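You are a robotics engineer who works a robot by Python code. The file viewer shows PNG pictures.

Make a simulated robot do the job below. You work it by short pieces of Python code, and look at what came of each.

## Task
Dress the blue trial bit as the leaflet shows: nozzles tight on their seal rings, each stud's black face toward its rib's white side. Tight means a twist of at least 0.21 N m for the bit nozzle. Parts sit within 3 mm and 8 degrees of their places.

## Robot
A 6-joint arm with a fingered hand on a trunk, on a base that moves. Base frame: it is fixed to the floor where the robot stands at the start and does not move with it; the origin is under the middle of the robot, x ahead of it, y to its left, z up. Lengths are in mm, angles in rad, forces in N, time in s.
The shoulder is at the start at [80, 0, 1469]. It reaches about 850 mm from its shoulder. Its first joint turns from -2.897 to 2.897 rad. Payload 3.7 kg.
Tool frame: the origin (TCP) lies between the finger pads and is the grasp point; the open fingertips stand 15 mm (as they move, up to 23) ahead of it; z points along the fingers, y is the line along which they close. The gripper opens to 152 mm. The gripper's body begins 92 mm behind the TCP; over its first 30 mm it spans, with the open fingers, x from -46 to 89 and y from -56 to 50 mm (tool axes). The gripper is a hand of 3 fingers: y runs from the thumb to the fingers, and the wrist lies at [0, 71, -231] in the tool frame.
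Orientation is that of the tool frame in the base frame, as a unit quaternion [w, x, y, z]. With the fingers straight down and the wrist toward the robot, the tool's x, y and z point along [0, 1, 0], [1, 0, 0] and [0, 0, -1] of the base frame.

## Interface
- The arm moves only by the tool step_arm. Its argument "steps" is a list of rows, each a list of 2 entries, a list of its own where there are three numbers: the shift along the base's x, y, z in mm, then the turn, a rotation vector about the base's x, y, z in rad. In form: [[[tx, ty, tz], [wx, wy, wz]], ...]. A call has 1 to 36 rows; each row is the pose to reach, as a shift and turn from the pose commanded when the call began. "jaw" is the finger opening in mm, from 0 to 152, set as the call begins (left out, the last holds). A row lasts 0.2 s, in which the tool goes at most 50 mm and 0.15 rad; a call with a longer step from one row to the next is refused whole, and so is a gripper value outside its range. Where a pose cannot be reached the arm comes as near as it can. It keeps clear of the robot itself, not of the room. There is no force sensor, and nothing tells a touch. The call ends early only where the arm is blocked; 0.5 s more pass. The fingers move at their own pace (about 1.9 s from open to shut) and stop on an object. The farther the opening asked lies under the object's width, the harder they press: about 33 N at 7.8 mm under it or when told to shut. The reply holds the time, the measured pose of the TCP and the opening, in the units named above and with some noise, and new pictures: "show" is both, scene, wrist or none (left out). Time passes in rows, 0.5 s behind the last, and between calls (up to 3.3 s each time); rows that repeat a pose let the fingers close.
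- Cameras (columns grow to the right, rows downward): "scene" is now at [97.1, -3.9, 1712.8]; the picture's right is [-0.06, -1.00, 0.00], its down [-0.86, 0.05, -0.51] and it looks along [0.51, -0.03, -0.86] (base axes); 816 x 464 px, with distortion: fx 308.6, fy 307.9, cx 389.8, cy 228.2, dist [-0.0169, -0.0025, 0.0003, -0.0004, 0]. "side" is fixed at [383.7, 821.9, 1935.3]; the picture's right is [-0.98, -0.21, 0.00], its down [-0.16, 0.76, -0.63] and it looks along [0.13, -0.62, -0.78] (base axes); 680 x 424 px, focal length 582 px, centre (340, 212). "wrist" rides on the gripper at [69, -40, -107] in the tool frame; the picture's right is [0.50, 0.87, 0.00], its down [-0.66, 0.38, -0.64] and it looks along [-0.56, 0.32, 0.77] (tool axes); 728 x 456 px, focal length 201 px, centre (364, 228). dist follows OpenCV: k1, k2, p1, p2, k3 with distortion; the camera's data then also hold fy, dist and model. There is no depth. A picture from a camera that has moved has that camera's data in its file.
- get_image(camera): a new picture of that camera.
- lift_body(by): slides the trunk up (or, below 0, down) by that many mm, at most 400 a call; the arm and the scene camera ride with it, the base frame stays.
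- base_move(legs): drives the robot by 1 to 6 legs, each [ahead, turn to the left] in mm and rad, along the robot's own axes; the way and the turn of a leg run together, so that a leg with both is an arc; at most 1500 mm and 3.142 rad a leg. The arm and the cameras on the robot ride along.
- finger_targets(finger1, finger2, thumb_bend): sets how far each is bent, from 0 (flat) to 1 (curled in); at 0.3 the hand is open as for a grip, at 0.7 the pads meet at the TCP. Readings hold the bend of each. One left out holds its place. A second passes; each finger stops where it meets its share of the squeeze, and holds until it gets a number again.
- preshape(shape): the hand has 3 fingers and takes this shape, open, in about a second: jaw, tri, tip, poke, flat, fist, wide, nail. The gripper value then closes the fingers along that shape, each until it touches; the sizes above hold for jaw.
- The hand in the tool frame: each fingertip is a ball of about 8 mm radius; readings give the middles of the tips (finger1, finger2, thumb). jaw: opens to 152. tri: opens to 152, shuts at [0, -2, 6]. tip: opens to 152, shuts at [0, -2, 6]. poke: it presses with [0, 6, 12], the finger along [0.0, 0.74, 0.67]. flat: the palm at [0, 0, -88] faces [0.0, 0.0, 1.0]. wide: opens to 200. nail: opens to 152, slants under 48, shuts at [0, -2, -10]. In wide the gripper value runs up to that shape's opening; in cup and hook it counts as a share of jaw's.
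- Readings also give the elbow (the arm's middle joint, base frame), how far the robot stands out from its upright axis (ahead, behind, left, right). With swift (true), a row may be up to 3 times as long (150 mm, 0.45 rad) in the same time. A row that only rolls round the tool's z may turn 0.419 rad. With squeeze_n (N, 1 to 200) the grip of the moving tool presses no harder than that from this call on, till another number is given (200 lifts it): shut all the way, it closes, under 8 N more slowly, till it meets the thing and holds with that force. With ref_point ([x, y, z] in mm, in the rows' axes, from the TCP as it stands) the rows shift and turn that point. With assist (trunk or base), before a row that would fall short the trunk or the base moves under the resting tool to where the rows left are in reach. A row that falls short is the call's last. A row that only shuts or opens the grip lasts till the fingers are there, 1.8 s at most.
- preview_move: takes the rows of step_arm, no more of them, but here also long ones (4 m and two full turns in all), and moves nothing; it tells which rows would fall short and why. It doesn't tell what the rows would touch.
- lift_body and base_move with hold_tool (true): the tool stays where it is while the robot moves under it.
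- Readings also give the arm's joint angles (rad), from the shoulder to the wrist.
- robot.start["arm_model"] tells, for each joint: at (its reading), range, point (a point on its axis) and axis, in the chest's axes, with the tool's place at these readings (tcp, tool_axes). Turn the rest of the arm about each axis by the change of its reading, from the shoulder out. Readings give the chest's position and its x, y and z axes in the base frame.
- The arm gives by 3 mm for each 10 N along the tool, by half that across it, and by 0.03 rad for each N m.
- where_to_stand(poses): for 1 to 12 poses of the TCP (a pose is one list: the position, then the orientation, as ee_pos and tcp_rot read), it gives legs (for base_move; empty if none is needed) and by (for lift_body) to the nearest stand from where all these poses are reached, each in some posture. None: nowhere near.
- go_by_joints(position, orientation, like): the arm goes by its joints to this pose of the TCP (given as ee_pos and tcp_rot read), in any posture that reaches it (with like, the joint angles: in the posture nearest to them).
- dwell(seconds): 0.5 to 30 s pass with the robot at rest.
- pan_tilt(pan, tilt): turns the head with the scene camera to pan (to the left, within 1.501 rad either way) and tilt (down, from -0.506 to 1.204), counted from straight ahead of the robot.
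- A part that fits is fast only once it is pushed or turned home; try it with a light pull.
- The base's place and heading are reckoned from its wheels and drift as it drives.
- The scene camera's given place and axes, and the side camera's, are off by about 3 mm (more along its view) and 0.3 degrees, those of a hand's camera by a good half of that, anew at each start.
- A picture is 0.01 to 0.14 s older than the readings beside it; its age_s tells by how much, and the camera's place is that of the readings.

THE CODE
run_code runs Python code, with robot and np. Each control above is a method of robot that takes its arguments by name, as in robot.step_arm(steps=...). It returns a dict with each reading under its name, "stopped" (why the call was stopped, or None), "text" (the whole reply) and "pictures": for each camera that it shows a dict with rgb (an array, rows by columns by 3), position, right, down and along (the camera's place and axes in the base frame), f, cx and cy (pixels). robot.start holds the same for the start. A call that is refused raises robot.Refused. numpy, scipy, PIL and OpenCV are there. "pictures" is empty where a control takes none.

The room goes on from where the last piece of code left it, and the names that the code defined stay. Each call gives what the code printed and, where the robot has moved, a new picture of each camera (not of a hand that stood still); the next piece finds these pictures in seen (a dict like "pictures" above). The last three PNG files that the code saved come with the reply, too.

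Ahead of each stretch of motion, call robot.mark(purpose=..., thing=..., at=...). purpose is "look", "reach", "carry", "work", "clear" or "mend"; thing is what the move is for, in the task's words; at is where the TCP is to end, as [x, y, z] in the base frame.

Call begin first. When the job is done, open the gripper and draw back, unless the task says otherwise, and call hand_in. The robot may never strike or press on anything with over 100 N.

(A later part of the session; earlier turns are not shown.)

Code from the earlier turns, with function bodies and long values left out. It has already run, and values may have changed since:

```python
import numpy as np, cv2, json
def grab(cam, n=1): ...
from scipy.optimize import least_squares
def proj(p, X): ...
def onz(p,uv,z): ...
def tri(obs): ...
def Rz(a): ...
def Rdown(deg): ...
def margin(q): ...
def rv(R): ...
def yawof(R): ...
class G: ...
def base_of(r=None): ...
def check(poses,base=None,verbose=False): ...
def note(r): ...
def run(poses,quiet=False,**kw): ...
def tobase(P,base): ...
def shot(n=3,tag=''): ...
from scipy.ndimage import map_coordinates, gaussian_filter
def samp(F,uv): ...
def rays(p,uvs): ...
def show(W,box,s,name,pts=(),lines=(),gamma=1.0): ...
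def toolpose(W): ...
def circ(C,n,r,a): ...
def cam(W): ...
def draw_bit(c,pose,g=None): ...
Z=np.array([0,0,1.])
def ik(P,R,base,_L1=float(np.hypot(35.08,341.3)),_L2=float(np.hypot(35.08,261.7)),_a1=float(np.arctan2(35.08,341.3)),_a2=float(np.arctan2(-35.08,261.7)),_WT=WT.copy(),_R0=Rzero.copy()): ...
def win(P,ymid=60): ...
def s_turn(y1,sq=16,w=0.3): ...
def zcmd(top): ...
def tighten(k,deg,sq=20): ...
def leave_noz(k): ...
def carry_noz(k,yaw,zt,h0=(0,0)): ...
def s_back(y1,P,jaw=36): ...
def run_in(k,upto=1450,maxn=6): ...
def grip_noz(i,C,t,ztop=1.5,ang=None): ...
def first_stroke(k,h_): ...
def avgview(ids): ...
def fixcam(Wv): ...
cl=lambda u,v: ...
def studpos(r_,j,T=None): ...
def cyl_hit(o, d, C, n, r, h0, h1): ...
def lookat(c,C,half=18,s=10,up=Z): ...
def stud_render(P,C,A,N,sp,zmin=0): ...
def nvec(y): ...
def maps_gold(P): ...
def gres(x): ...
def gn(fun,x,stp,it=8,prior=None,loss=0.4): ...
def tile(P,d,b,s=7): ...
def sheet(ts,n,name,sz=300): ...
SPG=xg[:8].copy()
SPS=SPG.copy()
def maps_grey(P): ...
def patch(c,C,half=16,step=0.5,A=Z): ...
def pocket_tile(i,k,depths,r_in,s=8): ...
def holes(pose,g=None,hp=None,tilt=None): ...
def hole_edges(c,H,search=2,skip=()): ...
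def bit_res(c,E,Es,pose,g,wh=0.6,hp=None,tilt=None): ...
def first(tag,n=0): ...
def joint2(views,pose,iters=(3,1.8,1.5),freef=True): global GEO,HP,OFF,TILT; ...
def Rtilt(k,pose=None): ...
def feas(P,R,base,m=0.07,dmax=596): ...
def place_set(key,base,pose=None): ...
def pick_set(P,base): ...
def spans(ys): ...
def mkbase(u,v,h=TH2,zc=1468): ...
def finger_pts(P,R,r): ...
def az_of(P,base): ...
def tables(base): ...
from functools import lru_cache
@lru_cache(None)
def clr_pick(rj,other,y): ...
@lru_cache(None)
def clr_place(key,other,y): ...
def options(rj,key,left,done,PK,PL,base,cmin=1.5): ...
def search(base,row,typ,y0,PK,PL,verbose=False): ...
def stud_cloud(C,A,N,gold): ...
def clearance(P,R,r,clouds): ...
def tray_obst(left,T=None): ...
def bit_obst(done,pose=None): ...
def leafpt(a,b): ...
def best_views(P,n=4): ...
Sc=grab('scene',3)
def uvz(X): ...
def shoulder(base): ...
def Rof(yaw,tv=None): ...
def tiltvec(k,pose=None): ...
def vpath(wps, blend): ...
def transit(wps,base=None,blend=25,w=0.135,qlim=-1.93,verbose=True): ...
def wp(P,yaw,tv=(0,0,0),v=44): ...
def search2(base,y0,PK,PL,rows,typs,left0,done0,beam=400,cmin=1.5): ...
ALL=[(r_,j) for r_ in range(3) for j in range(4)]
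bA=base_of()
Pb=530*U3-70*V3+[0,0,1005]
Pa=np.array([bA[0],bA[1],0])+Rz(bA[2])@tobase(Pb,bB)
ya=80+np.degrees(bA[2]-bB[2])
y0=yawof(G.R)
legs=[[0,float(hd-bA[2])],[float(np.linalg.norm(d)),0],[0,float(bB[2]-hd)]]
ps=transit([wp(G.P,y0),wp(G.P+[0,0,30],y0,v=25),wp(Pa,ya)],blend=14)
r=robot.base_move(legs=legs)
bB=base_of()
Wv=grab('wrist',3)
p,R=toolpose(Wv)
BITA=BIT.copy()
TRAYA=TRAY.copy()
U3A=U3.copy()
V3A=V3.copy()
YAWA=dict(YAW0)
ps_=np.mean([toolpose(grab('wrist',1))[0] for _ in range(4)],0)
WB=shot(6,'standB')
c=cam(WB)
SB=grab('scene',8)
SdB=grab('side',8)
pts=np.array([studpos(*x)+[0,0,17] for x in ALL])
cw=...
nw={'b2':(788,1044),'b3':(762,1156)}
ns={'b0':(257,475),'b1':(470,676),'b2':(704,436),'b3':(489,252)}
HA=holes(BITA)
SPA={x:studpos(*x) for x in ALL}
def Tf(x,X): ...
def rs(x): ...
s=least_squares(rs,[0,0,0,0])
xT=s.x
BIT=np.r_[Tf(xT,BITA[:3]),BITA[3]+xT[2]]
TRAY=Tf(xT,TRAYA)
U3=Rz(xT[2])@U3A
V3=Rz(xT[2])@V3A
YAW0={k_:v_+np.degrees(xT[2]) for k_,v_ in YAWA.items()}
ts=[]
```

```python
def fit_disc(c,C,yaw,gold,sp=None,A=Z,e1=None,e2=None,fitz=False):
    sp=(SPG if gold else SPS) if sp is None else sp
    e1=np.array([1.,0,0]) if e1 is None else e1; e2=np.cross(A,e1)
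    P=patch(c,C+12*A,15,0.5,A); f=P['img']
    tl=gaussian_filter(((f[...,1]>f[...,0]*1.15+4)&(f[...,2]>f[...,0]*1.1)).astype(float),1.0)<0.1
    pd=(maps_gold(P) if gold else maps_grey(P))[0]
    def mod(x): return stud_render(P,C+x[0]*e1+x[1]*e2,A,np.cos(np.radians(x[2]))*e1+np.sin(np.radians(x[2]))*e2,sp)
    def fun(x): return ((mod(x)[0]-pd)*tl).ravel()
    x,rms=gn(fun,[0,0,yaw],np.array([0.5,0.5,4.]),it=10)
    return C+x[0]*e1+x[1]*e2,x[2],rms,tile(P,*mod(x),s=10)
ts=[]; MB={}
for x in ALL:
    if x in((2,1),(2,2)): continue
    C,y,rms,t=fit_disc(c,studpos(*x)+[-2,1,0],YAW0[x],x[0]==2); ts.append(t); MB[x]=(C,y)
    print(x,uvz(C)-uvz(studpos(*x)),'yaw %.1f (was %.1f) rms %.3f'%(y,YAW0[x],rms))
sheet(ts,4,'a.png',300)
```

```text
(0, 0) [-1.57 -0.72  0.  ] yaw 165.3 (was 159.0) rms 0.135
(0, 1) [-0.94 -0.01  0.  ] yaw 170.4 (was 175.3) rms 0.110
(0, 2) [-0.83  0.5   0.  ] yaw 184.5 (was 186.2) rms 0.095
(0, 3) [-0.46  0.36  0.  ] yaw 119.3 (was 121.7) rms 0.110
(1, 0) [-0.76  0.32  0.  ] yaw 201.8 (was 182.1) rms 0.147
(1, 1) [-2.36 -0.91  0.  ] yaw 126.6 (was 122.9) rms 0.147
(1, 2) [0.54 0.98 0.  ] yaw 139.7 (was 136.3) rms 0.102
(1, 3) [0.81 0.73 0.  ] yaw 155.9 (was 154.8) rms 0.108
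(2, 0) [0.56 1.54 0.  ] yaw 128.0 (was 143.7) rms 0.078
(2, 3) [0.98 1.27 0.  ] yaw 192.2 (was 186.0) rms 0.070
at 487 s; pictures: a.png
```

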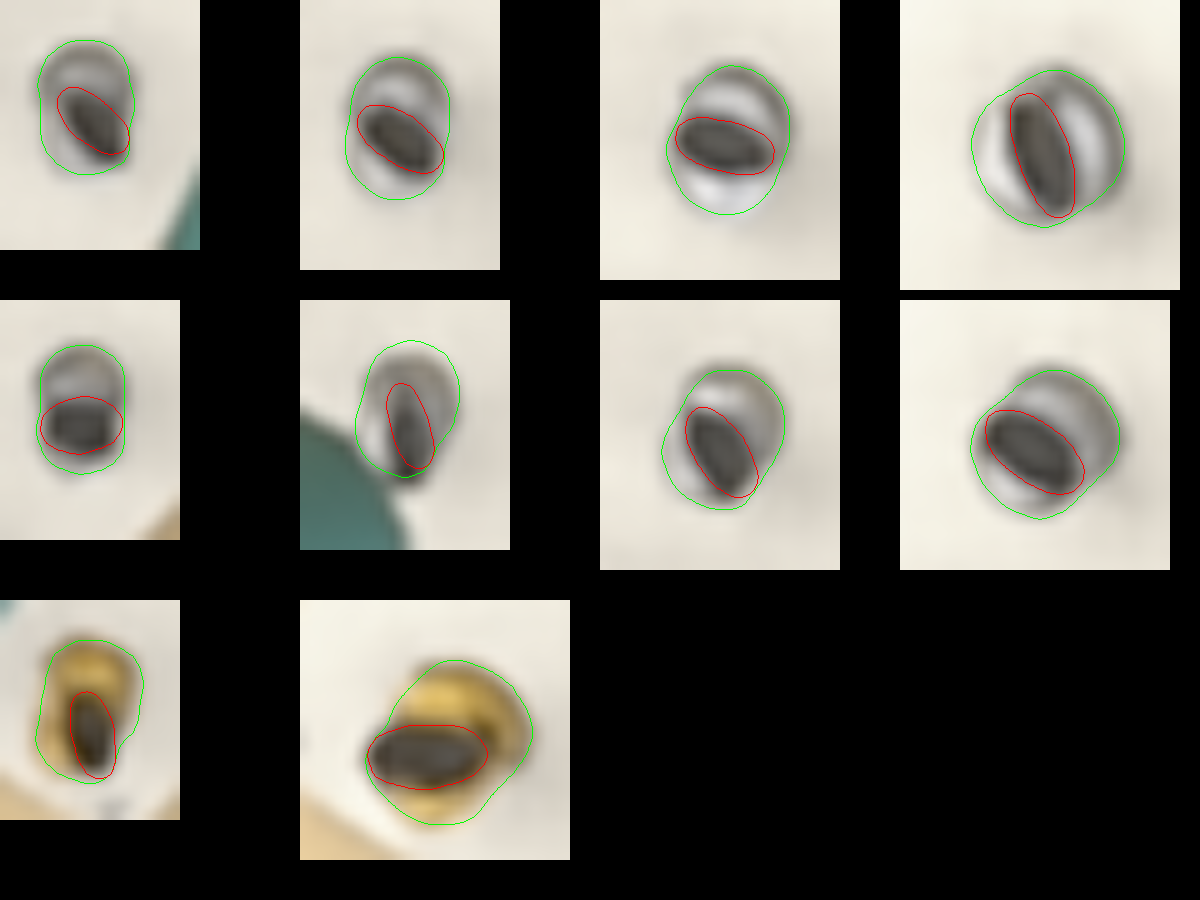

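```python
YAW0.update({(0,0):163,(0,1):172,(0,2):185,(0,3):120,(1,0):195,(1,1):125,(1,2):138,(1,3):155,(2,0):135,(2,3):189})
TRAY=TRAY-0.6*U3+0.3*V3
@lru_cache(None)
def clr_pick(rj,other,y): return clearance(studpos(*rj)+[0,0,16.5],Rdown(y),20.5 if rj[0]==2 else 19,tray_obst([other]))
clr_place.cache_clear()
PK,PL=tables(bB)
for rows_ in ({'i':(0,),'m':(1,),'g':(2,)},{'i':(0,1),'m':(0,1),'g':(2,)}):
  for cm in (1.5,0.0):
    c_,p_=search2(bB,78,PK,PL,rows_,'img',ALL,[],beam=3000,cmin=cm); print(rows_,cm,c_)
    for x in p_: print('   ',x)
print({k_:spans(sorted(v_)) for k_,v_ in PK.items()} if False else '')
for k_,v_ in list(PK.items())+list(PL.items()):
    a=np.array(sorted(v_)); br=np.where(np.diff(a)>2)[0]; print(k_,list(zip(a[np.r_[0,br+1]].tolist(),a[np.r_[br,len(a)-1]].tolist())))
```

```text
{'i': (0,), 'm': (1,), 'g': (2,)} 1.5 2298.9015963600677
    ((0, 2), 'i2', 54, 162, np.float64(4.6), 9)
    ((0, 1), 'i1', 94, 126, 9, 9)
    ((0, 0), 'i3', 26, -114, np.float64(3.6), np.float64(7.0))
    ((0, 3), 'i0', -104, -110, np.float64(4.7), np.float64(5.0))
    ((1, 1), 'm0', -140, -152, np.float64(6.9), np.float64(5.2))
    ((1, 2), 'm3', -138, 108, 9, np.float64(5.1))
    ((1, 0), 'm2', 54, 152, np.float64(3.8), np.float64(4.0))
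    ((1, 3), 'm1', 114, 162, 9, np.float64(3.2))
    ((2, 1), 'g1', 100, 142, np.float64(4.5), np.float64(4.0))
    ((2, 2), 'g3', 32, -112, 9, 9)
    ((2, 0), 'g0', -126, -148, 9, 9)
    ((2, 3), 'g2', -214, -110, 9, 9)
{'i': (0,), 'm': (1,), 'g': (2,)} 0.0 2301.9201441081004
    ((0, 1), 'i3', 46, -102, np.float64(1.9), 9)
    ((0, 3), 'i0', -148, -154, 9, np.float64(4.6))
    ((0, 2), 'i2', -220, -112, np.float64(1.5), np.float64(6.2))
    ((0, 0), 'i1', -168, -128, 9, 9)
    ((1, 1), 'm0', -140, -152, np.float64(6.9), np.float64(5.2))
    ((1, 2), 'm3', -140, 106, 9, np.float64(4.5))
    ((1, 0), 'm2', 54, 152, np.float64(3.8), np.float64(4.0))
    ((1, 3), 'm1', 114, 162, 9, np.float64(3.2))
    ((2, 1), 'g1', 100, 142, np.float64(4.5), np.float64(4.0))
    ((2, 2), 'g3', 32, -112, 9, 9)
    ((2, 0), 'g0', -126, -148, 9, 9)
    ((2, 3), 'g2', -214, -110, 9, 9)
{'i': (0, 1), 'm': (0, 1), 'g': (2,)} 1.5 2298.9015963600677
    ((0, 2), 'i2', 54, 162, np.float64(4.6), 9)
    ((0, 1), 'i1', 94, 126, 9, 9)
    ((0, 0), 'i3', 26, -114, np.float64(3.6), np.float64(7.0))
    ((0, 3), 'i0', -104, -110, np.float64(4.7), np.float64(5.0))
    ((1, 1), 'm0', -140, -152, np.float64(6.9), np.float64(5.2))
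    ((1, 2), 'm3', -138, 108, 9, np.float64(5.1))
    ((1, 0), 'm2', 54, 152, np.float64(3.8), np.float64(4.0))
    ((1, 3), 'm1', 114, 162, 9, np.float64(3.2))
    ((2, 1), 'g1', 100, 142, np.float64(4.5), np.float64(4.0))
    ((2, 2), 'g3', 32, -112, 9, 9)
    ((2, 0), 'g0', -126, -148, 9, 9)
    ((2, 3), 'g2', -214, -110, 9, 9)
{'i': (0, 1), 'm': (0, 1), 'g': (2,)} 0.0 2301.9201441081004
    ((0, 1), 'i3', 46, -102, np.float64(1.9), 9)
    ((0, 3), 'i0', -148, -154, 9, np.float64(4.6))
    ((0, 2), 'i2', -220, -112, np.float64(1.5), np.float64(6.2))
    ((0, 0), 'i1', -168, -128, 9, 9)
    ((1, 1), 'm0', -140, -152, np.float64(6.9), np.float64(5.2))
    ((1, 2), 'm3', -140, 106, 9, np.float64(4.5))
    ((1, 0), 'm2', 54, 152, np.float64(3.8), np.float64(4.0))
    ((1, 3), 'm1', 114, 162, 9, np.float64(3.2))
    ((2, 1), 'g1', 100, 142, np.float64(4.5), np.float64(4.0))
    ((2, 2), 'g3', 32, -112, 9, 9)
    ((2, 0), 'g0', -126, -148, 9, 9)
    ((2, 3), 'g2', -214, -110, 9, 9)

(0, 0) [(-206, -74), (10, 142)]
(0, 1) [(-218, -82), (-4, 130)]
(0, 2) [(-226, -86), (-20, 120)]
(0, 3) [(-234, -76), (-48, 112)]
(1, 0) [(-204, -58), (-2, 144)]
(1, 1) [(-214, -60), (-20, 134)]
(1, 2) [(-222, 126)]
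(1, 3) [(-230, -94), (-18, 118)]
(2, 0) [(-202, -54), (-4, 144)]
(2, 1) [(-210, -80), (4, 136)]
(2, 2) [(-218, -106), (16, 128)]
(2, 3) [(-226, -134), (30, 122)]
i0 [(-158, -84), (106, 178)]
m0 [(-156, -80), (102, 180)]
g0 [(-154, -102), (134, 180)]
i1 [(-154, -86), (114, 182)]
m1 [(-150, -82), (120, 188)]
g1 [(-134, -68), (130, 202)]
i2 [(-160, -94), (110, 176)]
m2 [(-162, -98), (112, 176)]
g2 [(-182, -84), (70, 168)]
i3 [(-164, -94), (102, 172)]
m3 [(-168, -96), (98, 168)]
g3 [(-176, -106), (92, 158)]
at 487 s; pictures: none, as the robot has not moved
```

```python
C=studpos(0,2); Ph=np.array([C[0],C[1],828.])
ps=transit([wp(G.P,yawof(G.R)),wp(Ph+[0,0,25],54),wp(Ph,54,v=25)],blend=20)
robot.mark(purpose='reach',thing='grey stud',at=[round(float(x)) for x in C+[0,0,17]])
r=run(ps,jaw=22)
W1=shot(6,'hover 02'); c=cam(W1); p,R=toolpose(W1); print(p-G.P,np.degrees(rv(R@G.R.T)))
pts=np.array([studpos(*x)+[0,0,17] for x in ALL])
show(W1,(164,30,564,330),4,'a.png',pts=[proj(c,pts)],gamma=1.0)
ts=[]; M1={}
for x in ALL:
    try: C,y,rms,t=fit_disc(c,studpos(*x),YAW0[x],x[0]==2)
    except Exception as e: print(x,e); continue
    ts.append(t); M1[x]=(C,y)
    print(x,uvz(C)-uvz(studpos(*x)),'yaw %.1f (was %.1f) rms %.3f'%(y,YAW0[x],rms))
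sheet(ts,4,'b.png',360)
```

```text
rows 6 relief 0 margin 0.27 max dq 0.19 reach 486
t 488.3 stop None pos [496.3, -317.3, 827.4] err [ 1.64  0.76 -0.6 ] rerr(deg) [0.11 0.33 0.11] yaw 54.1 w 21.8 zc 1468.2
   tips [[16.9, 8.6, 5.4], [-16.0, 8.6, 6.9], [0.1, -18.8, 5.9]] q [0.244, -0.077, 0.0, 1.518, -0.705, -1.459, -1.513]
[ 1.83  2.4  -1.76] [0.13 0.32 0.19]
(0, 0) [-5.25 -5.    0.  ] yaw 209.4 (was 163.0) rms 0.585
(0, 1) [-0. -0.  0.] yaw 172.0 (was 172.0) rms 0.357
(0, 2) [-1.6   1.11  0.  ] yaw 178.2 (was 185.0) rms 0.291
(0, 3) [-1.33  0.88  0.  ] yaw 123.2 (was 120.0) rms 0.323
(1, 0) [-3.45 -1.58  0.  ] yaw 205.7 (was 195.0) rms 0.222
(1, 1) [-4.03 -0.96  0.  ] yaw 132.6 (was 125.0) rms 0.302
(1, 2) [-1.73 -2.18  0.  ] yaw 111.5 (was 138.0) rms 0.216
(1, 3) [-0. -0.  0.] yaw 155.0 (was 155.0) rms 0.244
(2, 0) [-3.04 -0.34  0.  ] yaw 136.8 (was 135.0) rms 0.095
(2, 1) [-2.46  0.35  0.  ] yaw 169.1 (was 160.7) rms 0.146
(2, 2) [-2.16  1.47  0.  ] yaw 170.6 (was 166.7) rms 0.109
(2, 3) [-1.7   2.39  0.  ] yaw 186.4 (was 189.0) rms 0.108
at 488 s; pictures: scene, wrist, side, a.png, b.png
```

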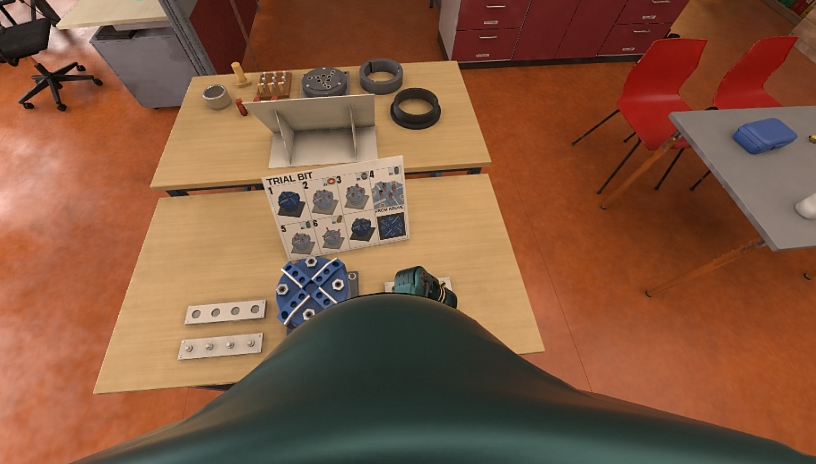

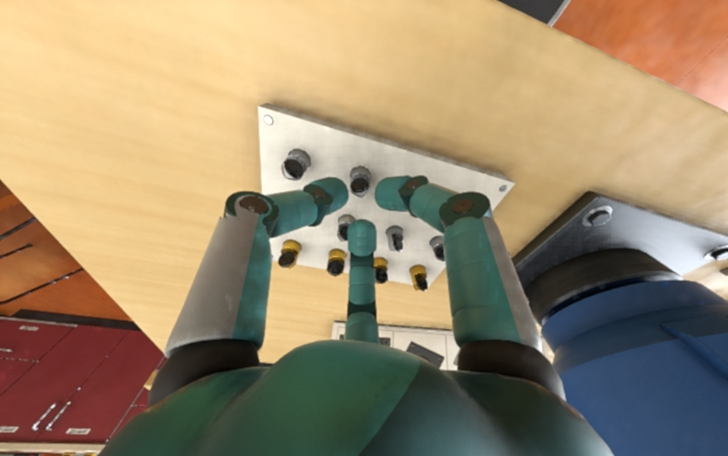

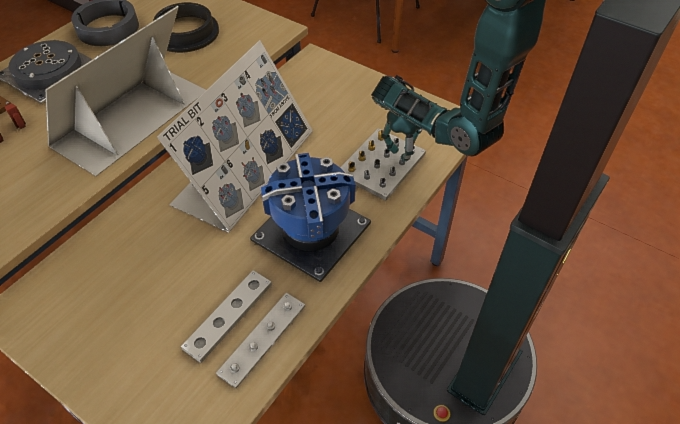

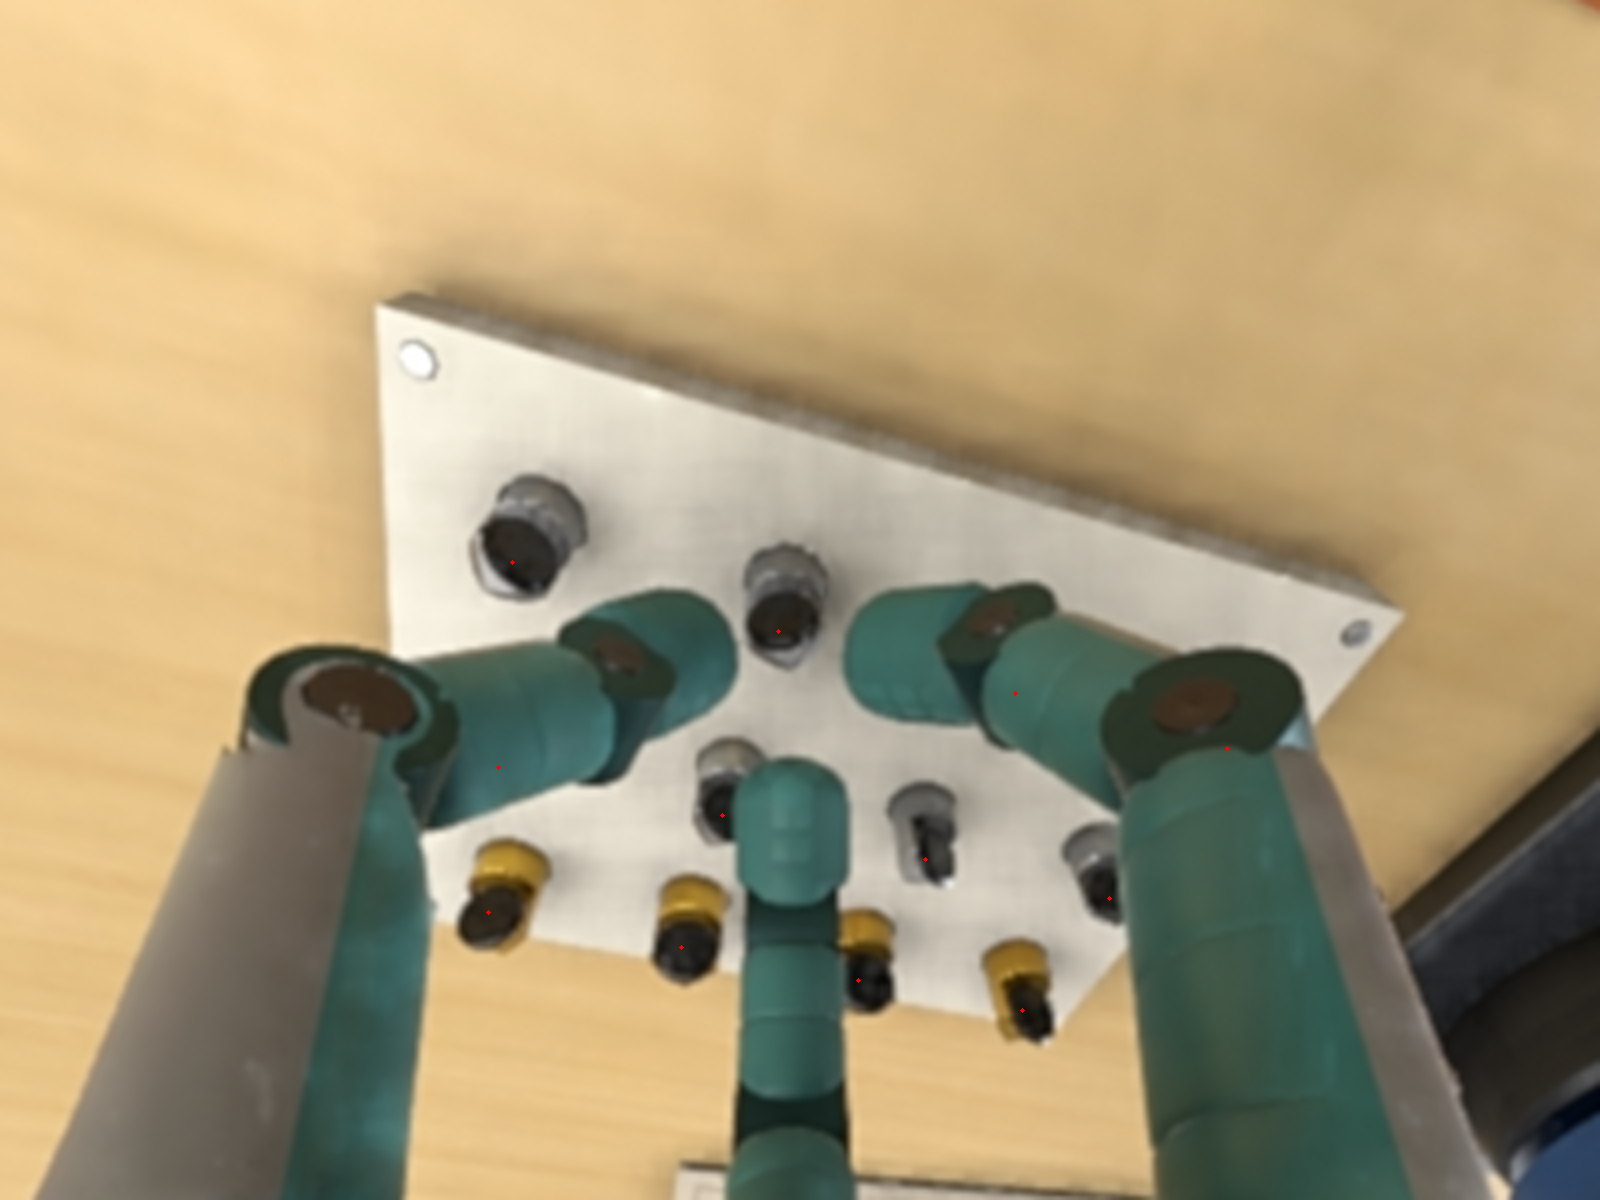

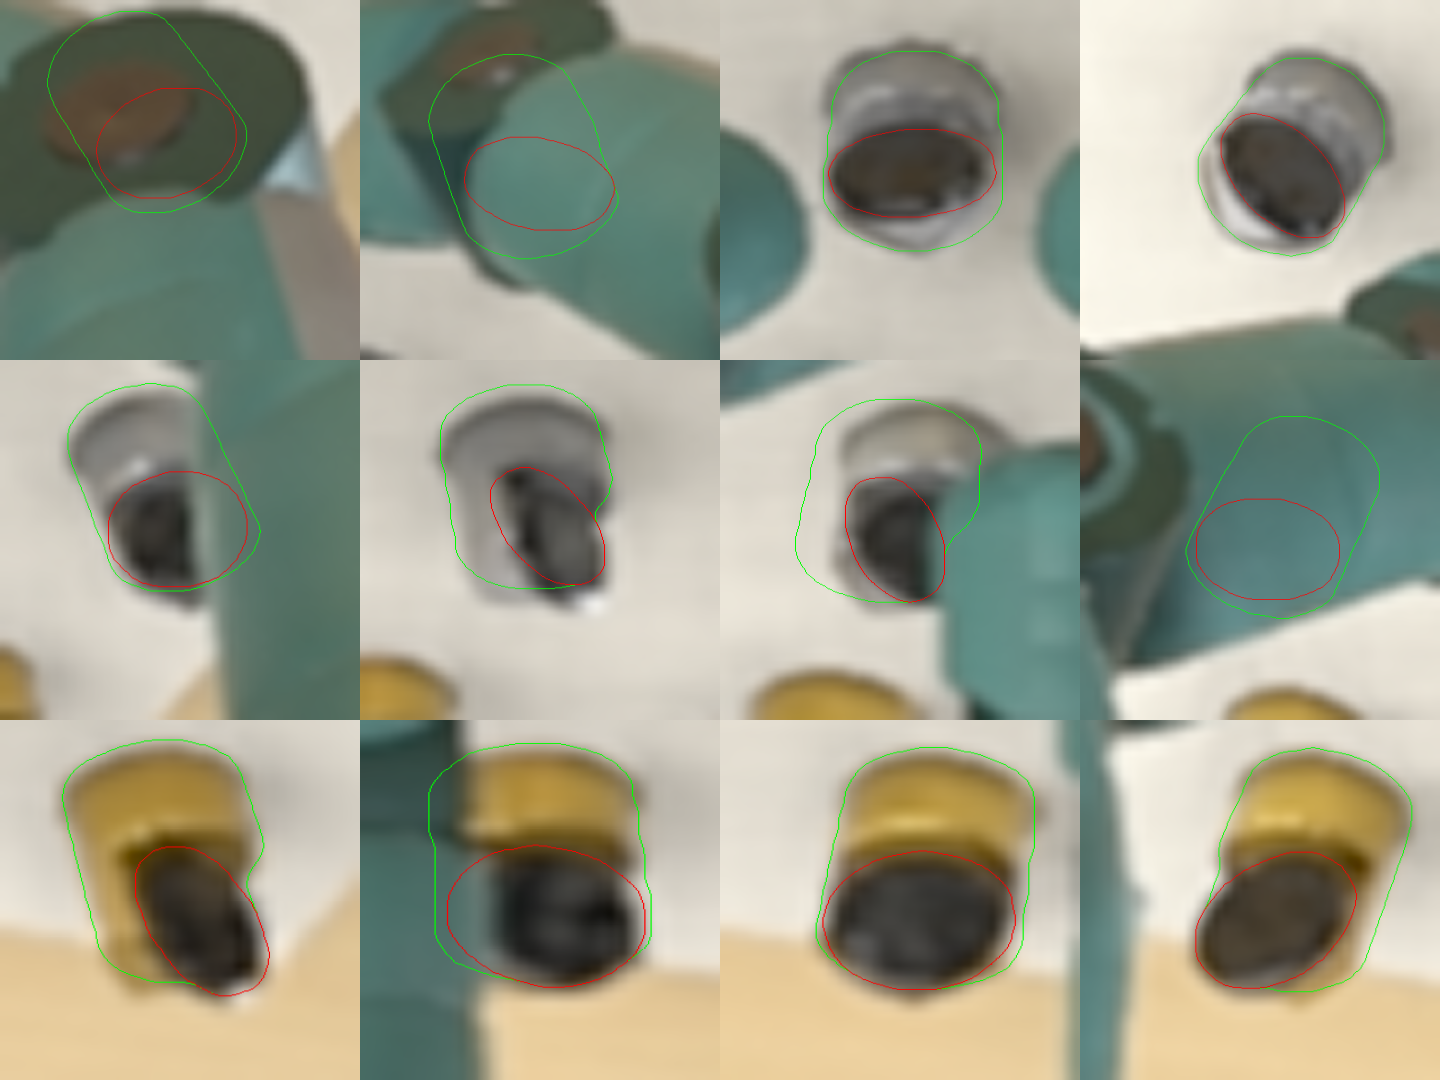

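```python
W1=shot(12,'hover 02b'); c=cam(W1)
ts=[lookat(c,studpos(*x)+[-1.5,1.5,12],20,10) for x in [(0,2),(0,3),(1,1),(2,0),(2,2),(2,3)]]
sheet(ts,3,'a.png',400)
Sd1=grab('side',16)
show(Sd1,(340,120,430,205),14,'b.png',gamma=0.7)
Sc1=grab('scene',12)
show(Sc1,(262,150,418,265),9,'c.png',gamma=0.9)
```

```text
at 488 s; pictures: a.png, b.png, c.png
```

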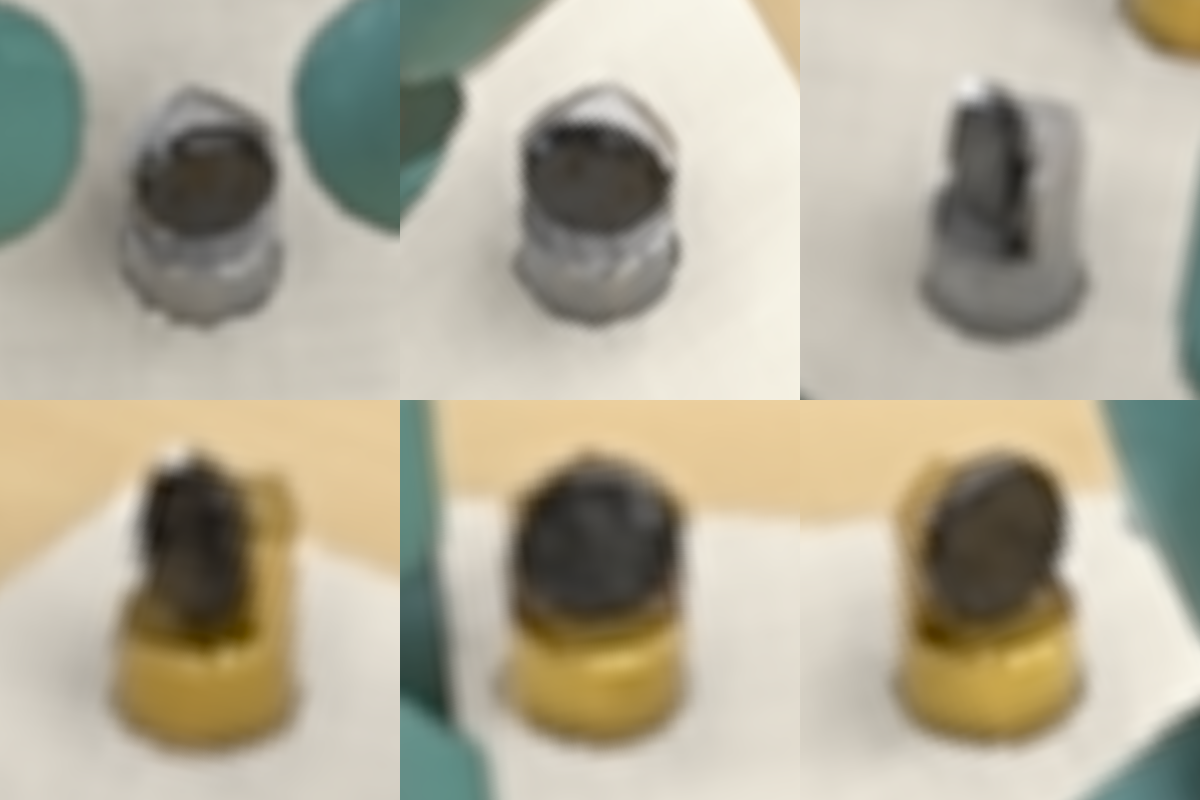

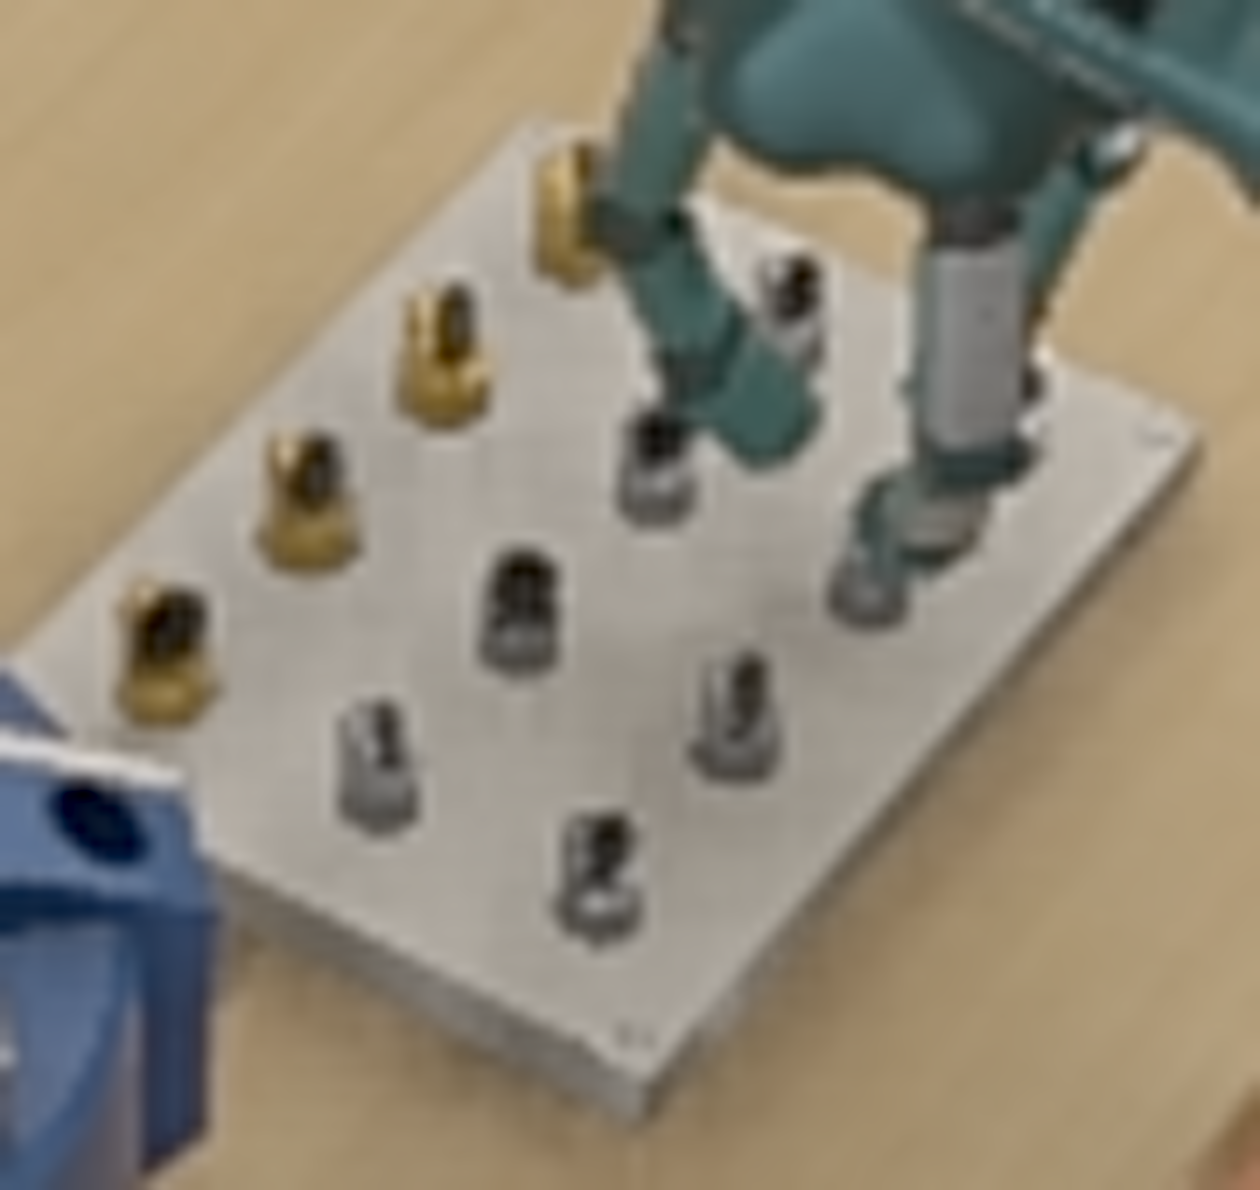

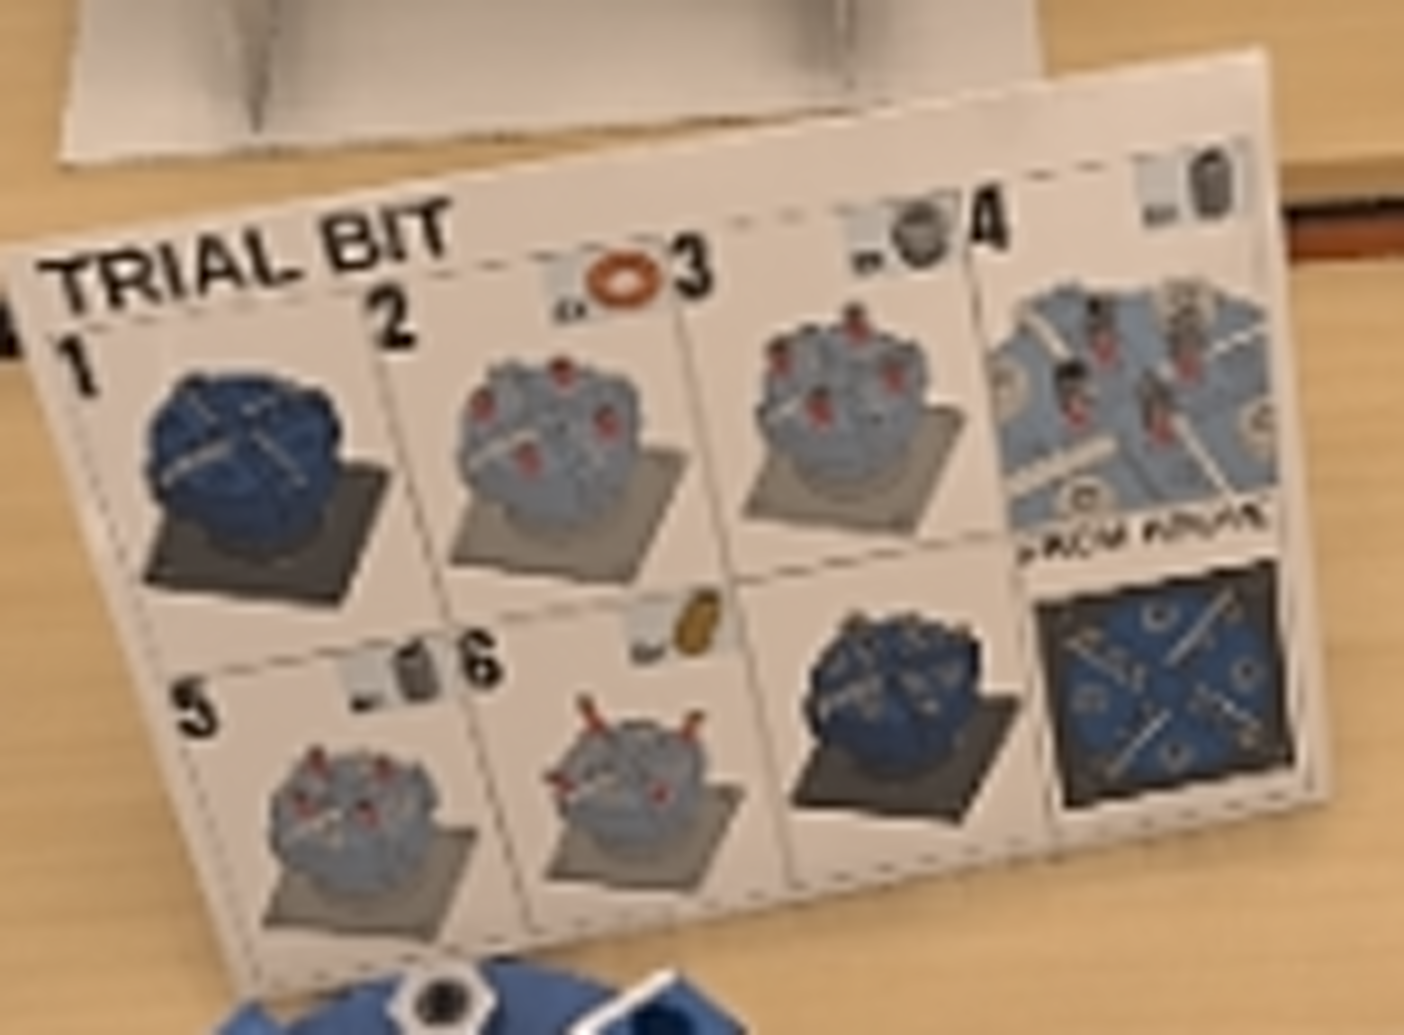

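```python
cB=cam(WB); c1=cam(W1)
o1={'A':(377,305),'B':(1405,613),'C':(1057,1030),'rA':(417,359),'rB':(1356,632)}
oB={'A':(251,63),'B':(692,467),'C':(470,691),'D':(71,435),'rA':(258,100),'rB':(669,469),'rC':(465,676),'rD':(92,434)}
for k_ in o1:
    X,e=tri([(c1,np.array(o1[k_])/4+[164,30]),(cB,np.array(oB[k_])/4+[230,50])]); print(k_,uvz(X),e)
def base_arc(c,C,R0,search=2.5,A=Z,half=70):
    # outer edge of the dark gap where a shank meets the plate, on the side toward the camera
    v=c['position']-C; v=v-(v@A)*A; v/=np.linalg.norm(v); w=np.cross(A,v); F=gaussian_filter(c['f32'][...,2],0.3); f=c['f32']
    a=np.radians(np.arange(-half,half+1,7.)); X=C+R0*(np.cos(a)[:,None]*v+np.sin(a)[:,None]*w); u0=proj(c,X); nn=proj(c,C+(X-C)*1.05)-u0
    ta=proj(c,C+R0*(np.cos(a+.01)[:,None]*v+np.sin(a+.01)[:,None]*w))-u0; n2=np.stack([ta[:,1],-ta[:,0]],1); n2*=np.sign((n2*nn).sum(1))[:,None]; n2/=np.linalg.norm(n2,axis=1,keepdims=True)
    T=gaussian_filter(((f[...,1]>f[...,0]*1.06+2)).astype(float),1.0); ss=np.arange(-search,search+.01,.1); pts=[]
    for u,d in zip(u0,n2):
        q=u+ss[:,None]*d; g=samp(F,q+0.6*d)-samp(F,q-0.6*d); i=np.argmax(g)
        if g[i]<15 or i<2 or i>len(ss)-3: continue
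        m=(g>0.7*g[i])&(abs(ss-ss[i])<1.0); e=u+d*np.sum(ss[m]*g[m])/np.sum(g[m])
        if samp(T,e+np.array([-2,0,2.])[:,None]*d).max()>0.1: continue
        pts.append(e)
    return np.array(pts)
def onplane(c,uv,z): d=rays(c,uv); return c['position']+d*((z-c['position'][2])/d[:,2])[:,None]
def gridpos(x,rj): return np.array([x[0],x[1],x[2]])+Rz(x[3])@(x[4]*rj[0]*U3-x[5]*rj[1]*V3)
def arc_res(c,E,x):
    o=[]
    for rj,u in E.items():
        C=gridpos(x,rj); X=onplane(c,u,x[2]); s_=c['f']/np.linalg.norm(C-c['position'])
        o.append((np.linalg.norm((X-C)[:,:2],axis=1)-x[6+(rj[0]==2)]-0.25/s_)*s_*0.8)
    return np.concatenate(o)
x=np.r_[TRAY+[-0.5,1.0,1.5],0,49,50,8.5,10]
for se in (4,2.5,1.5):
    EE=[]
    for c in (cB,c1):
        E={rj:base_arc(c,gridpos(x,rj),x[6+(rj[0]==2)],se) for rj in ALL}; EE.append({k_:v_ for k_,v_ in E.items() if len(v_)>=8})
    s=least_squares(lambda x:np.r_[arc_res(cB,EE[0],x),arc_res(c1,EE[1],x)],x,loss='soft_l1',f_scale=0.2); x=s.x
    print(x,uvz(x[:3]),np.degrees(x[3]),np.sqrt(np.mean(s.fun**2)),[list(E) for E in EE])
a=np.radians(np.arange(0,361,10))
show(W1,(264,130,464,300),7,'a.png',pts=list(EE[1].values()),lines=[proj(c1,circ(gridpos(x,rj),Z,x[6+(rj[0]==2)],a)) for rj in ALL])
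show(WB,(245,80,400,225),8,'b.png',pts=list(EE[0].values()),lines=[proj(cB,circ(gridpos(x,rj),Z,x[6+(rj[0]==2)],a)) for rj in ALL])
xG=x
```

```text
A [ 549.32 -191.11  768.28] [0.25 0.25]
B [546.32  20.09 775.68] [0.91 0.91]
C [708.    23.62 773.46] [0.56 0.56]
rA [ 556.99 -185.1   766.2 ] [0.35 0.35]
rB [553.29  13.38 775.43] [1.07 1.07]
[ 534.51 -221.79  770.22    0.01   51.37   51.5     9.09   10.26] [578.68  -5.28 770.22] 0.40670563343392185 0.34944962654445827 [[(0, 0), (0, 1), (0, 2), (0, 3), (1, 0), (1, 1), (1, 2), (1, 3), (2, 0), (2, 2), (2, 3)], [(0, 2), (0, 3), (1, 0), (1, 1), (1, 2), (2, 0), (2, 1), (2, 2), (2, 3)]]
[ 534.45 -221.96  770.27    0.01   51.38   51.42    9.02   10.22] [578.68  -5.47 770.27] 0.34784479022784015 0.3569227072817718 [[(0, 0), (0, 1), (0, 2), (0, 3), (1, 0), (1, 1), (1, 2), (1, 3), (2, 0), (2, 2), (2, 3)], [(0, 2), (0, 3), (1, 0), (1, 1), (1, 2), (2, 0), (2, 1), (2, 2), (2, 3)]]
[ 534.43 -221.97  770.28    0.01   51.38   51.42    9.     10.22] [578.66  -5.47 770.28] 0.34709106863185946 0.3477232158342175 [[(0, 0), (0, 1), (0, 2), (0, 3), (1, 0), (1, 1), (1, 2), (1, 3), (2, 0), (2, 2), (2, 3)], [(0, 2), (0, 3), (1, 0), (1, 1), (1, 2), (2, 0), (2, 1), (2, 2), (2, 3)]]
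at 488 s; pictures: a.png, b.png
```

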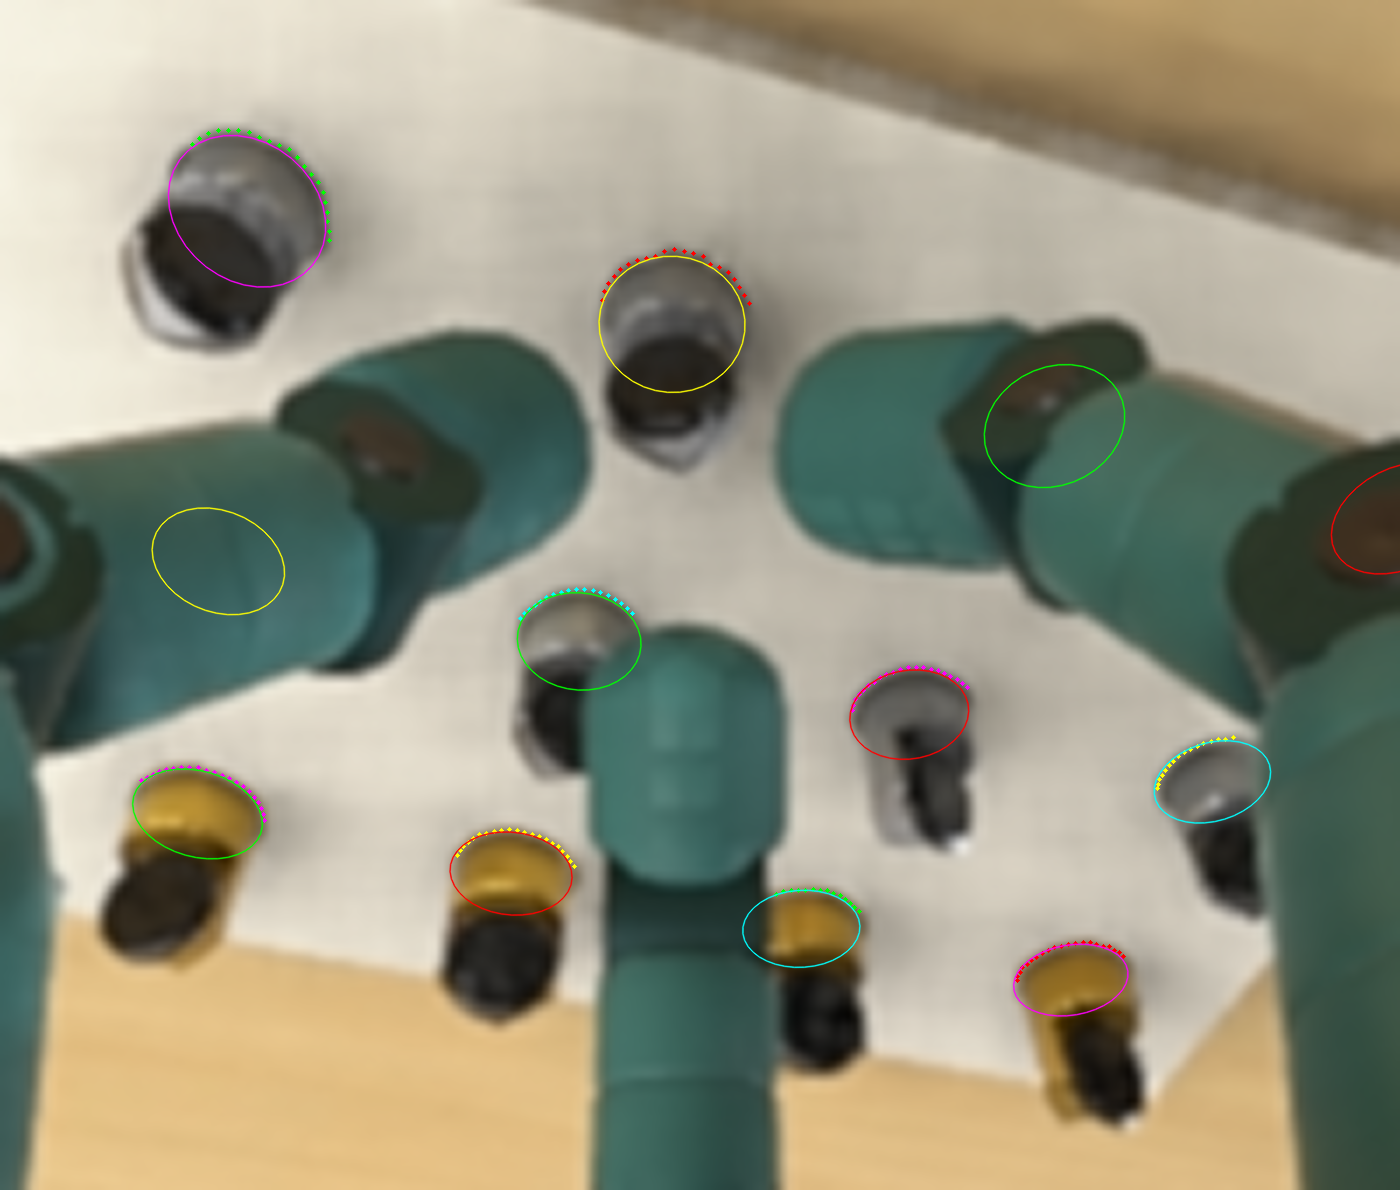

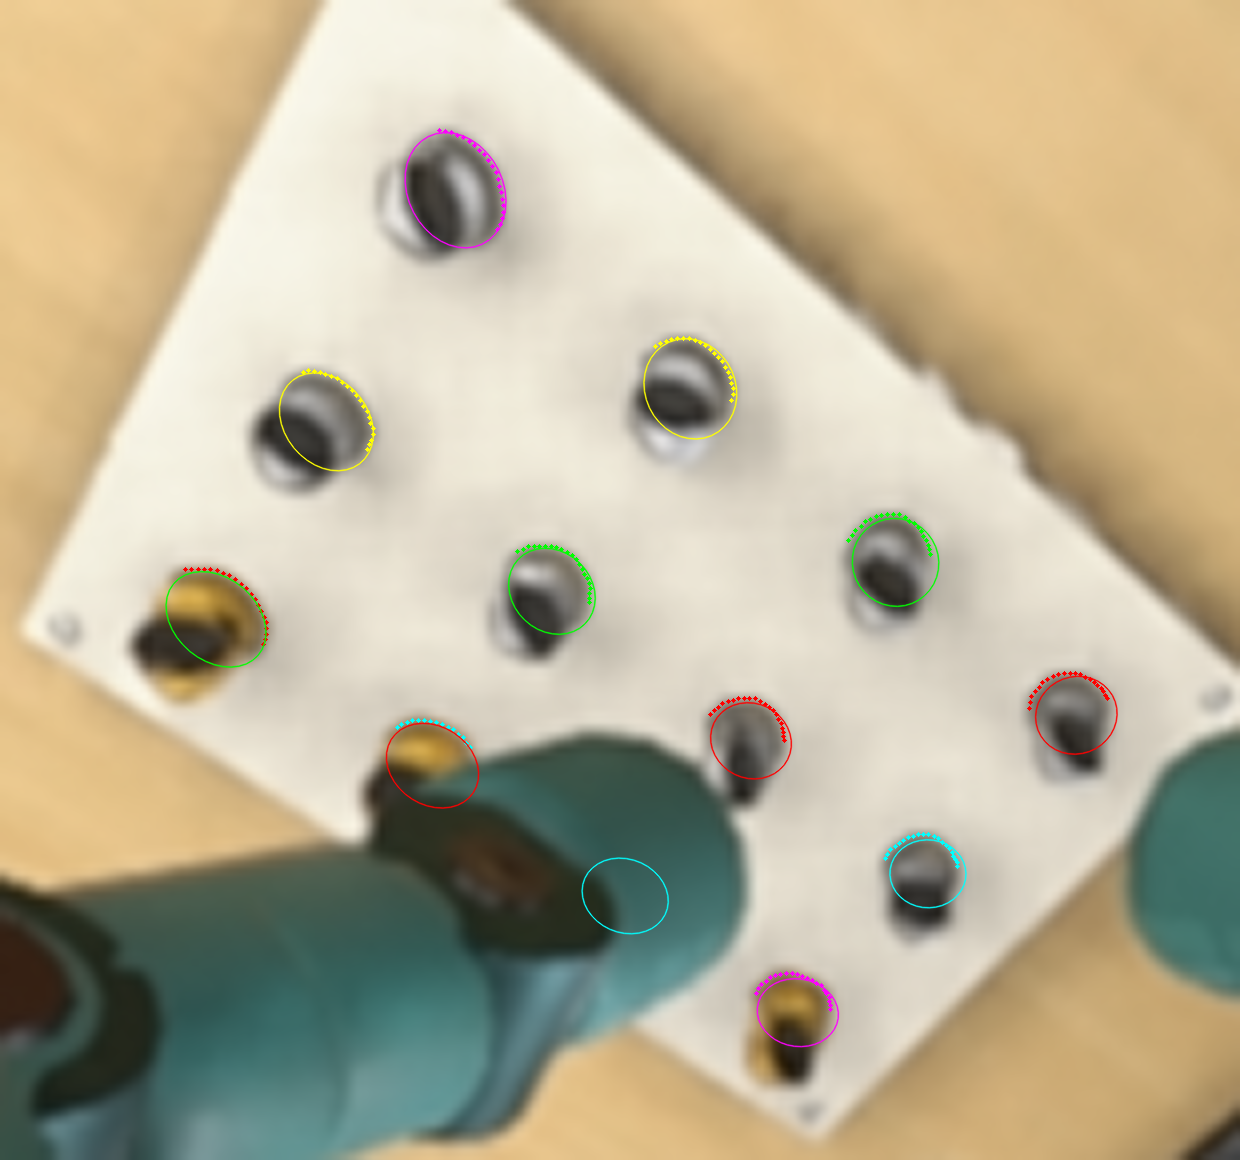

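```python
for c,E in ((cB,EE[0]),(c1,EE[1])):
    s=least_squares(lambda y:arc_res(c,E,np.r_[y[:4],y[4],50,y[5:7]]),np.r_[xG[:4],50,8.8,10],loss='soft_l1',f_scale=0.2); y=s.x
    print(uvz(y[:3]),np.degrees(y[3]),y[4:],np.sqrt(np.mean(s.fun**2)),'cam',uvz(c['position']))
# side camera: corners and base arcs
for W_,nm in ((SdB,'side'),):
    cs=dict(W_); 
    cor={'A':(1114,255),'B':(877,521),'D':(831,111)}
    Pq={k_:onz(cs,np.array(v_)/6+[240,110],778) for k_,v_ in cor.items()}; print(Pq,np.linalg.norm(Pq['A']-Pq['B']),np.linalg.norm(Pq['A']-Pq['D']))
    sd={(0,0):(856,449),(0,1):(916,381),(0,2):(973,315),(0,3):(1029,251),(1,0):(762,404),(1,1):(822,336),(1,2):(881,271),(1,3):(937,207),(2,0):(670,358),(2,1):(731,292),(2,2):(790,229),(2,3):(848,168)}
    Xs={k_:onz(cs,np.array(v_)/6+[240,110],782) for k_,v_ in sd.items()}
    A_=np.array([[1,k_[0],k_[1]] for k_ in Xs]); co=np.linalg.lstsq(A_,np.array(list(Xs.values())),rcond=None)[0]; print(co,np.linalg.norm(co[1:],axis=1))
    nz=[(290,541),(563,503),(518,311),(261,344)]; N_=np.array([onz(cs,np.array(v_)/6+[240,110],952.4) for v_ in nz]); print('nozzle diagonals',np.linalg.norm(N_[0]-N_[2]),np.linalg.norm(N_[1]-N_[3]),N_.mean(0))
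    print('bit-to-stud00',uvz(co[0])-uvz(N_.mean(0)))
cor={'A':(1229,626),'B':(1093,635),'D':(1190,528)}
Pq={k_:onz(Sc,np.array(v_)/2,778) for k_,v_ in cor.items()}; print(np.linalg.norm(Pq['A']-Pq['B']),np.linalg.norm(Pq['A']-Pq['D']))
for z_ in (770,775,780):
    Pq={k_:onz(cB,np.array(v_)/4+[230,50],z_) for k_,v_ in oB.items()}; P1={k_:onz(c1,np.array(v_)/4+[164,30],z_) for k_,v_ in o1.items()}
    print(z_,[round(float(np.linalg.norm(Pq[a]-Pq[b])),1) for a,b in ('AB','BC','CD','DA',('rA','rB'))],[round(float(np.linalg.norm(P1[a]-P1[b])),1) for a,b in ('AB','BC',('rA','rB'))],uvz(Pq['A']),uvz(P1['A']),uvz(Pq['B']),uvz(P1['B']))
```

```text
[577.64  -9.33 775.81] 0.2494462532974324 [50.16  8.26  9.44] 0.0916183073353881 cam [ 485.1  -121.5  1110.56]
[575.94  -8.64 775.42] 0.37664133617542656 [49.87  8.76  9.86] 0.11171363631388526 cam [ 504.81 -126.83  932.17]
{'A': array([ 392.5 , -360.83,  778.  ]), 'B': array([ 474.21, -176.17,  778.  ]), 'D': array([ 538.02, -429.88,  778.  ])} 201.93184479323753 161.07117193170637
[[ 489.62 -211.96  782.  ]
 [  45.8   -18.6    -0.  ]
 [ -19.36  -46.5     0.  ]] [49.43 50.37]
nozzle diagonals 143.70806483343324 142.9266853183081 [642.55 -37.21 952.4 ]
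bit-to-stud00 [ -76.28 -219.33 -170.4 ]
214.08826721796328 163.35291960934174
770 [213.1, 162.4, 214.5, 162.4, 199.6] [216.0, 165.1, 202.3] [ 549.23 -190.67  770.  ] [ 548.62 -190.53  770.  ] [548.29  22.41 770.  ] [546.88  25.45 770.  ]
775 [210.0, 160.0, 211.4, 160.0, 196.7] [209.3, 160.0, 196.0] [ 548.29 -189.66  775.  ] [ 547.27 -188.56  775.  ] [547.36  20.3  775.  ] [545.58  20.75 775.  ]
780 [206.8, 157.6, 208.2, 157.6, 193.8] [202.7, 154.9, 189.8] [ 547.34 -188.64  780.  ] [ 545.92 -186.6   780.  ] [546.43  18.18 780.  ] [544.29  16.06 780.  ]
at 488 s; pictures: none, as the robot has not moved
```

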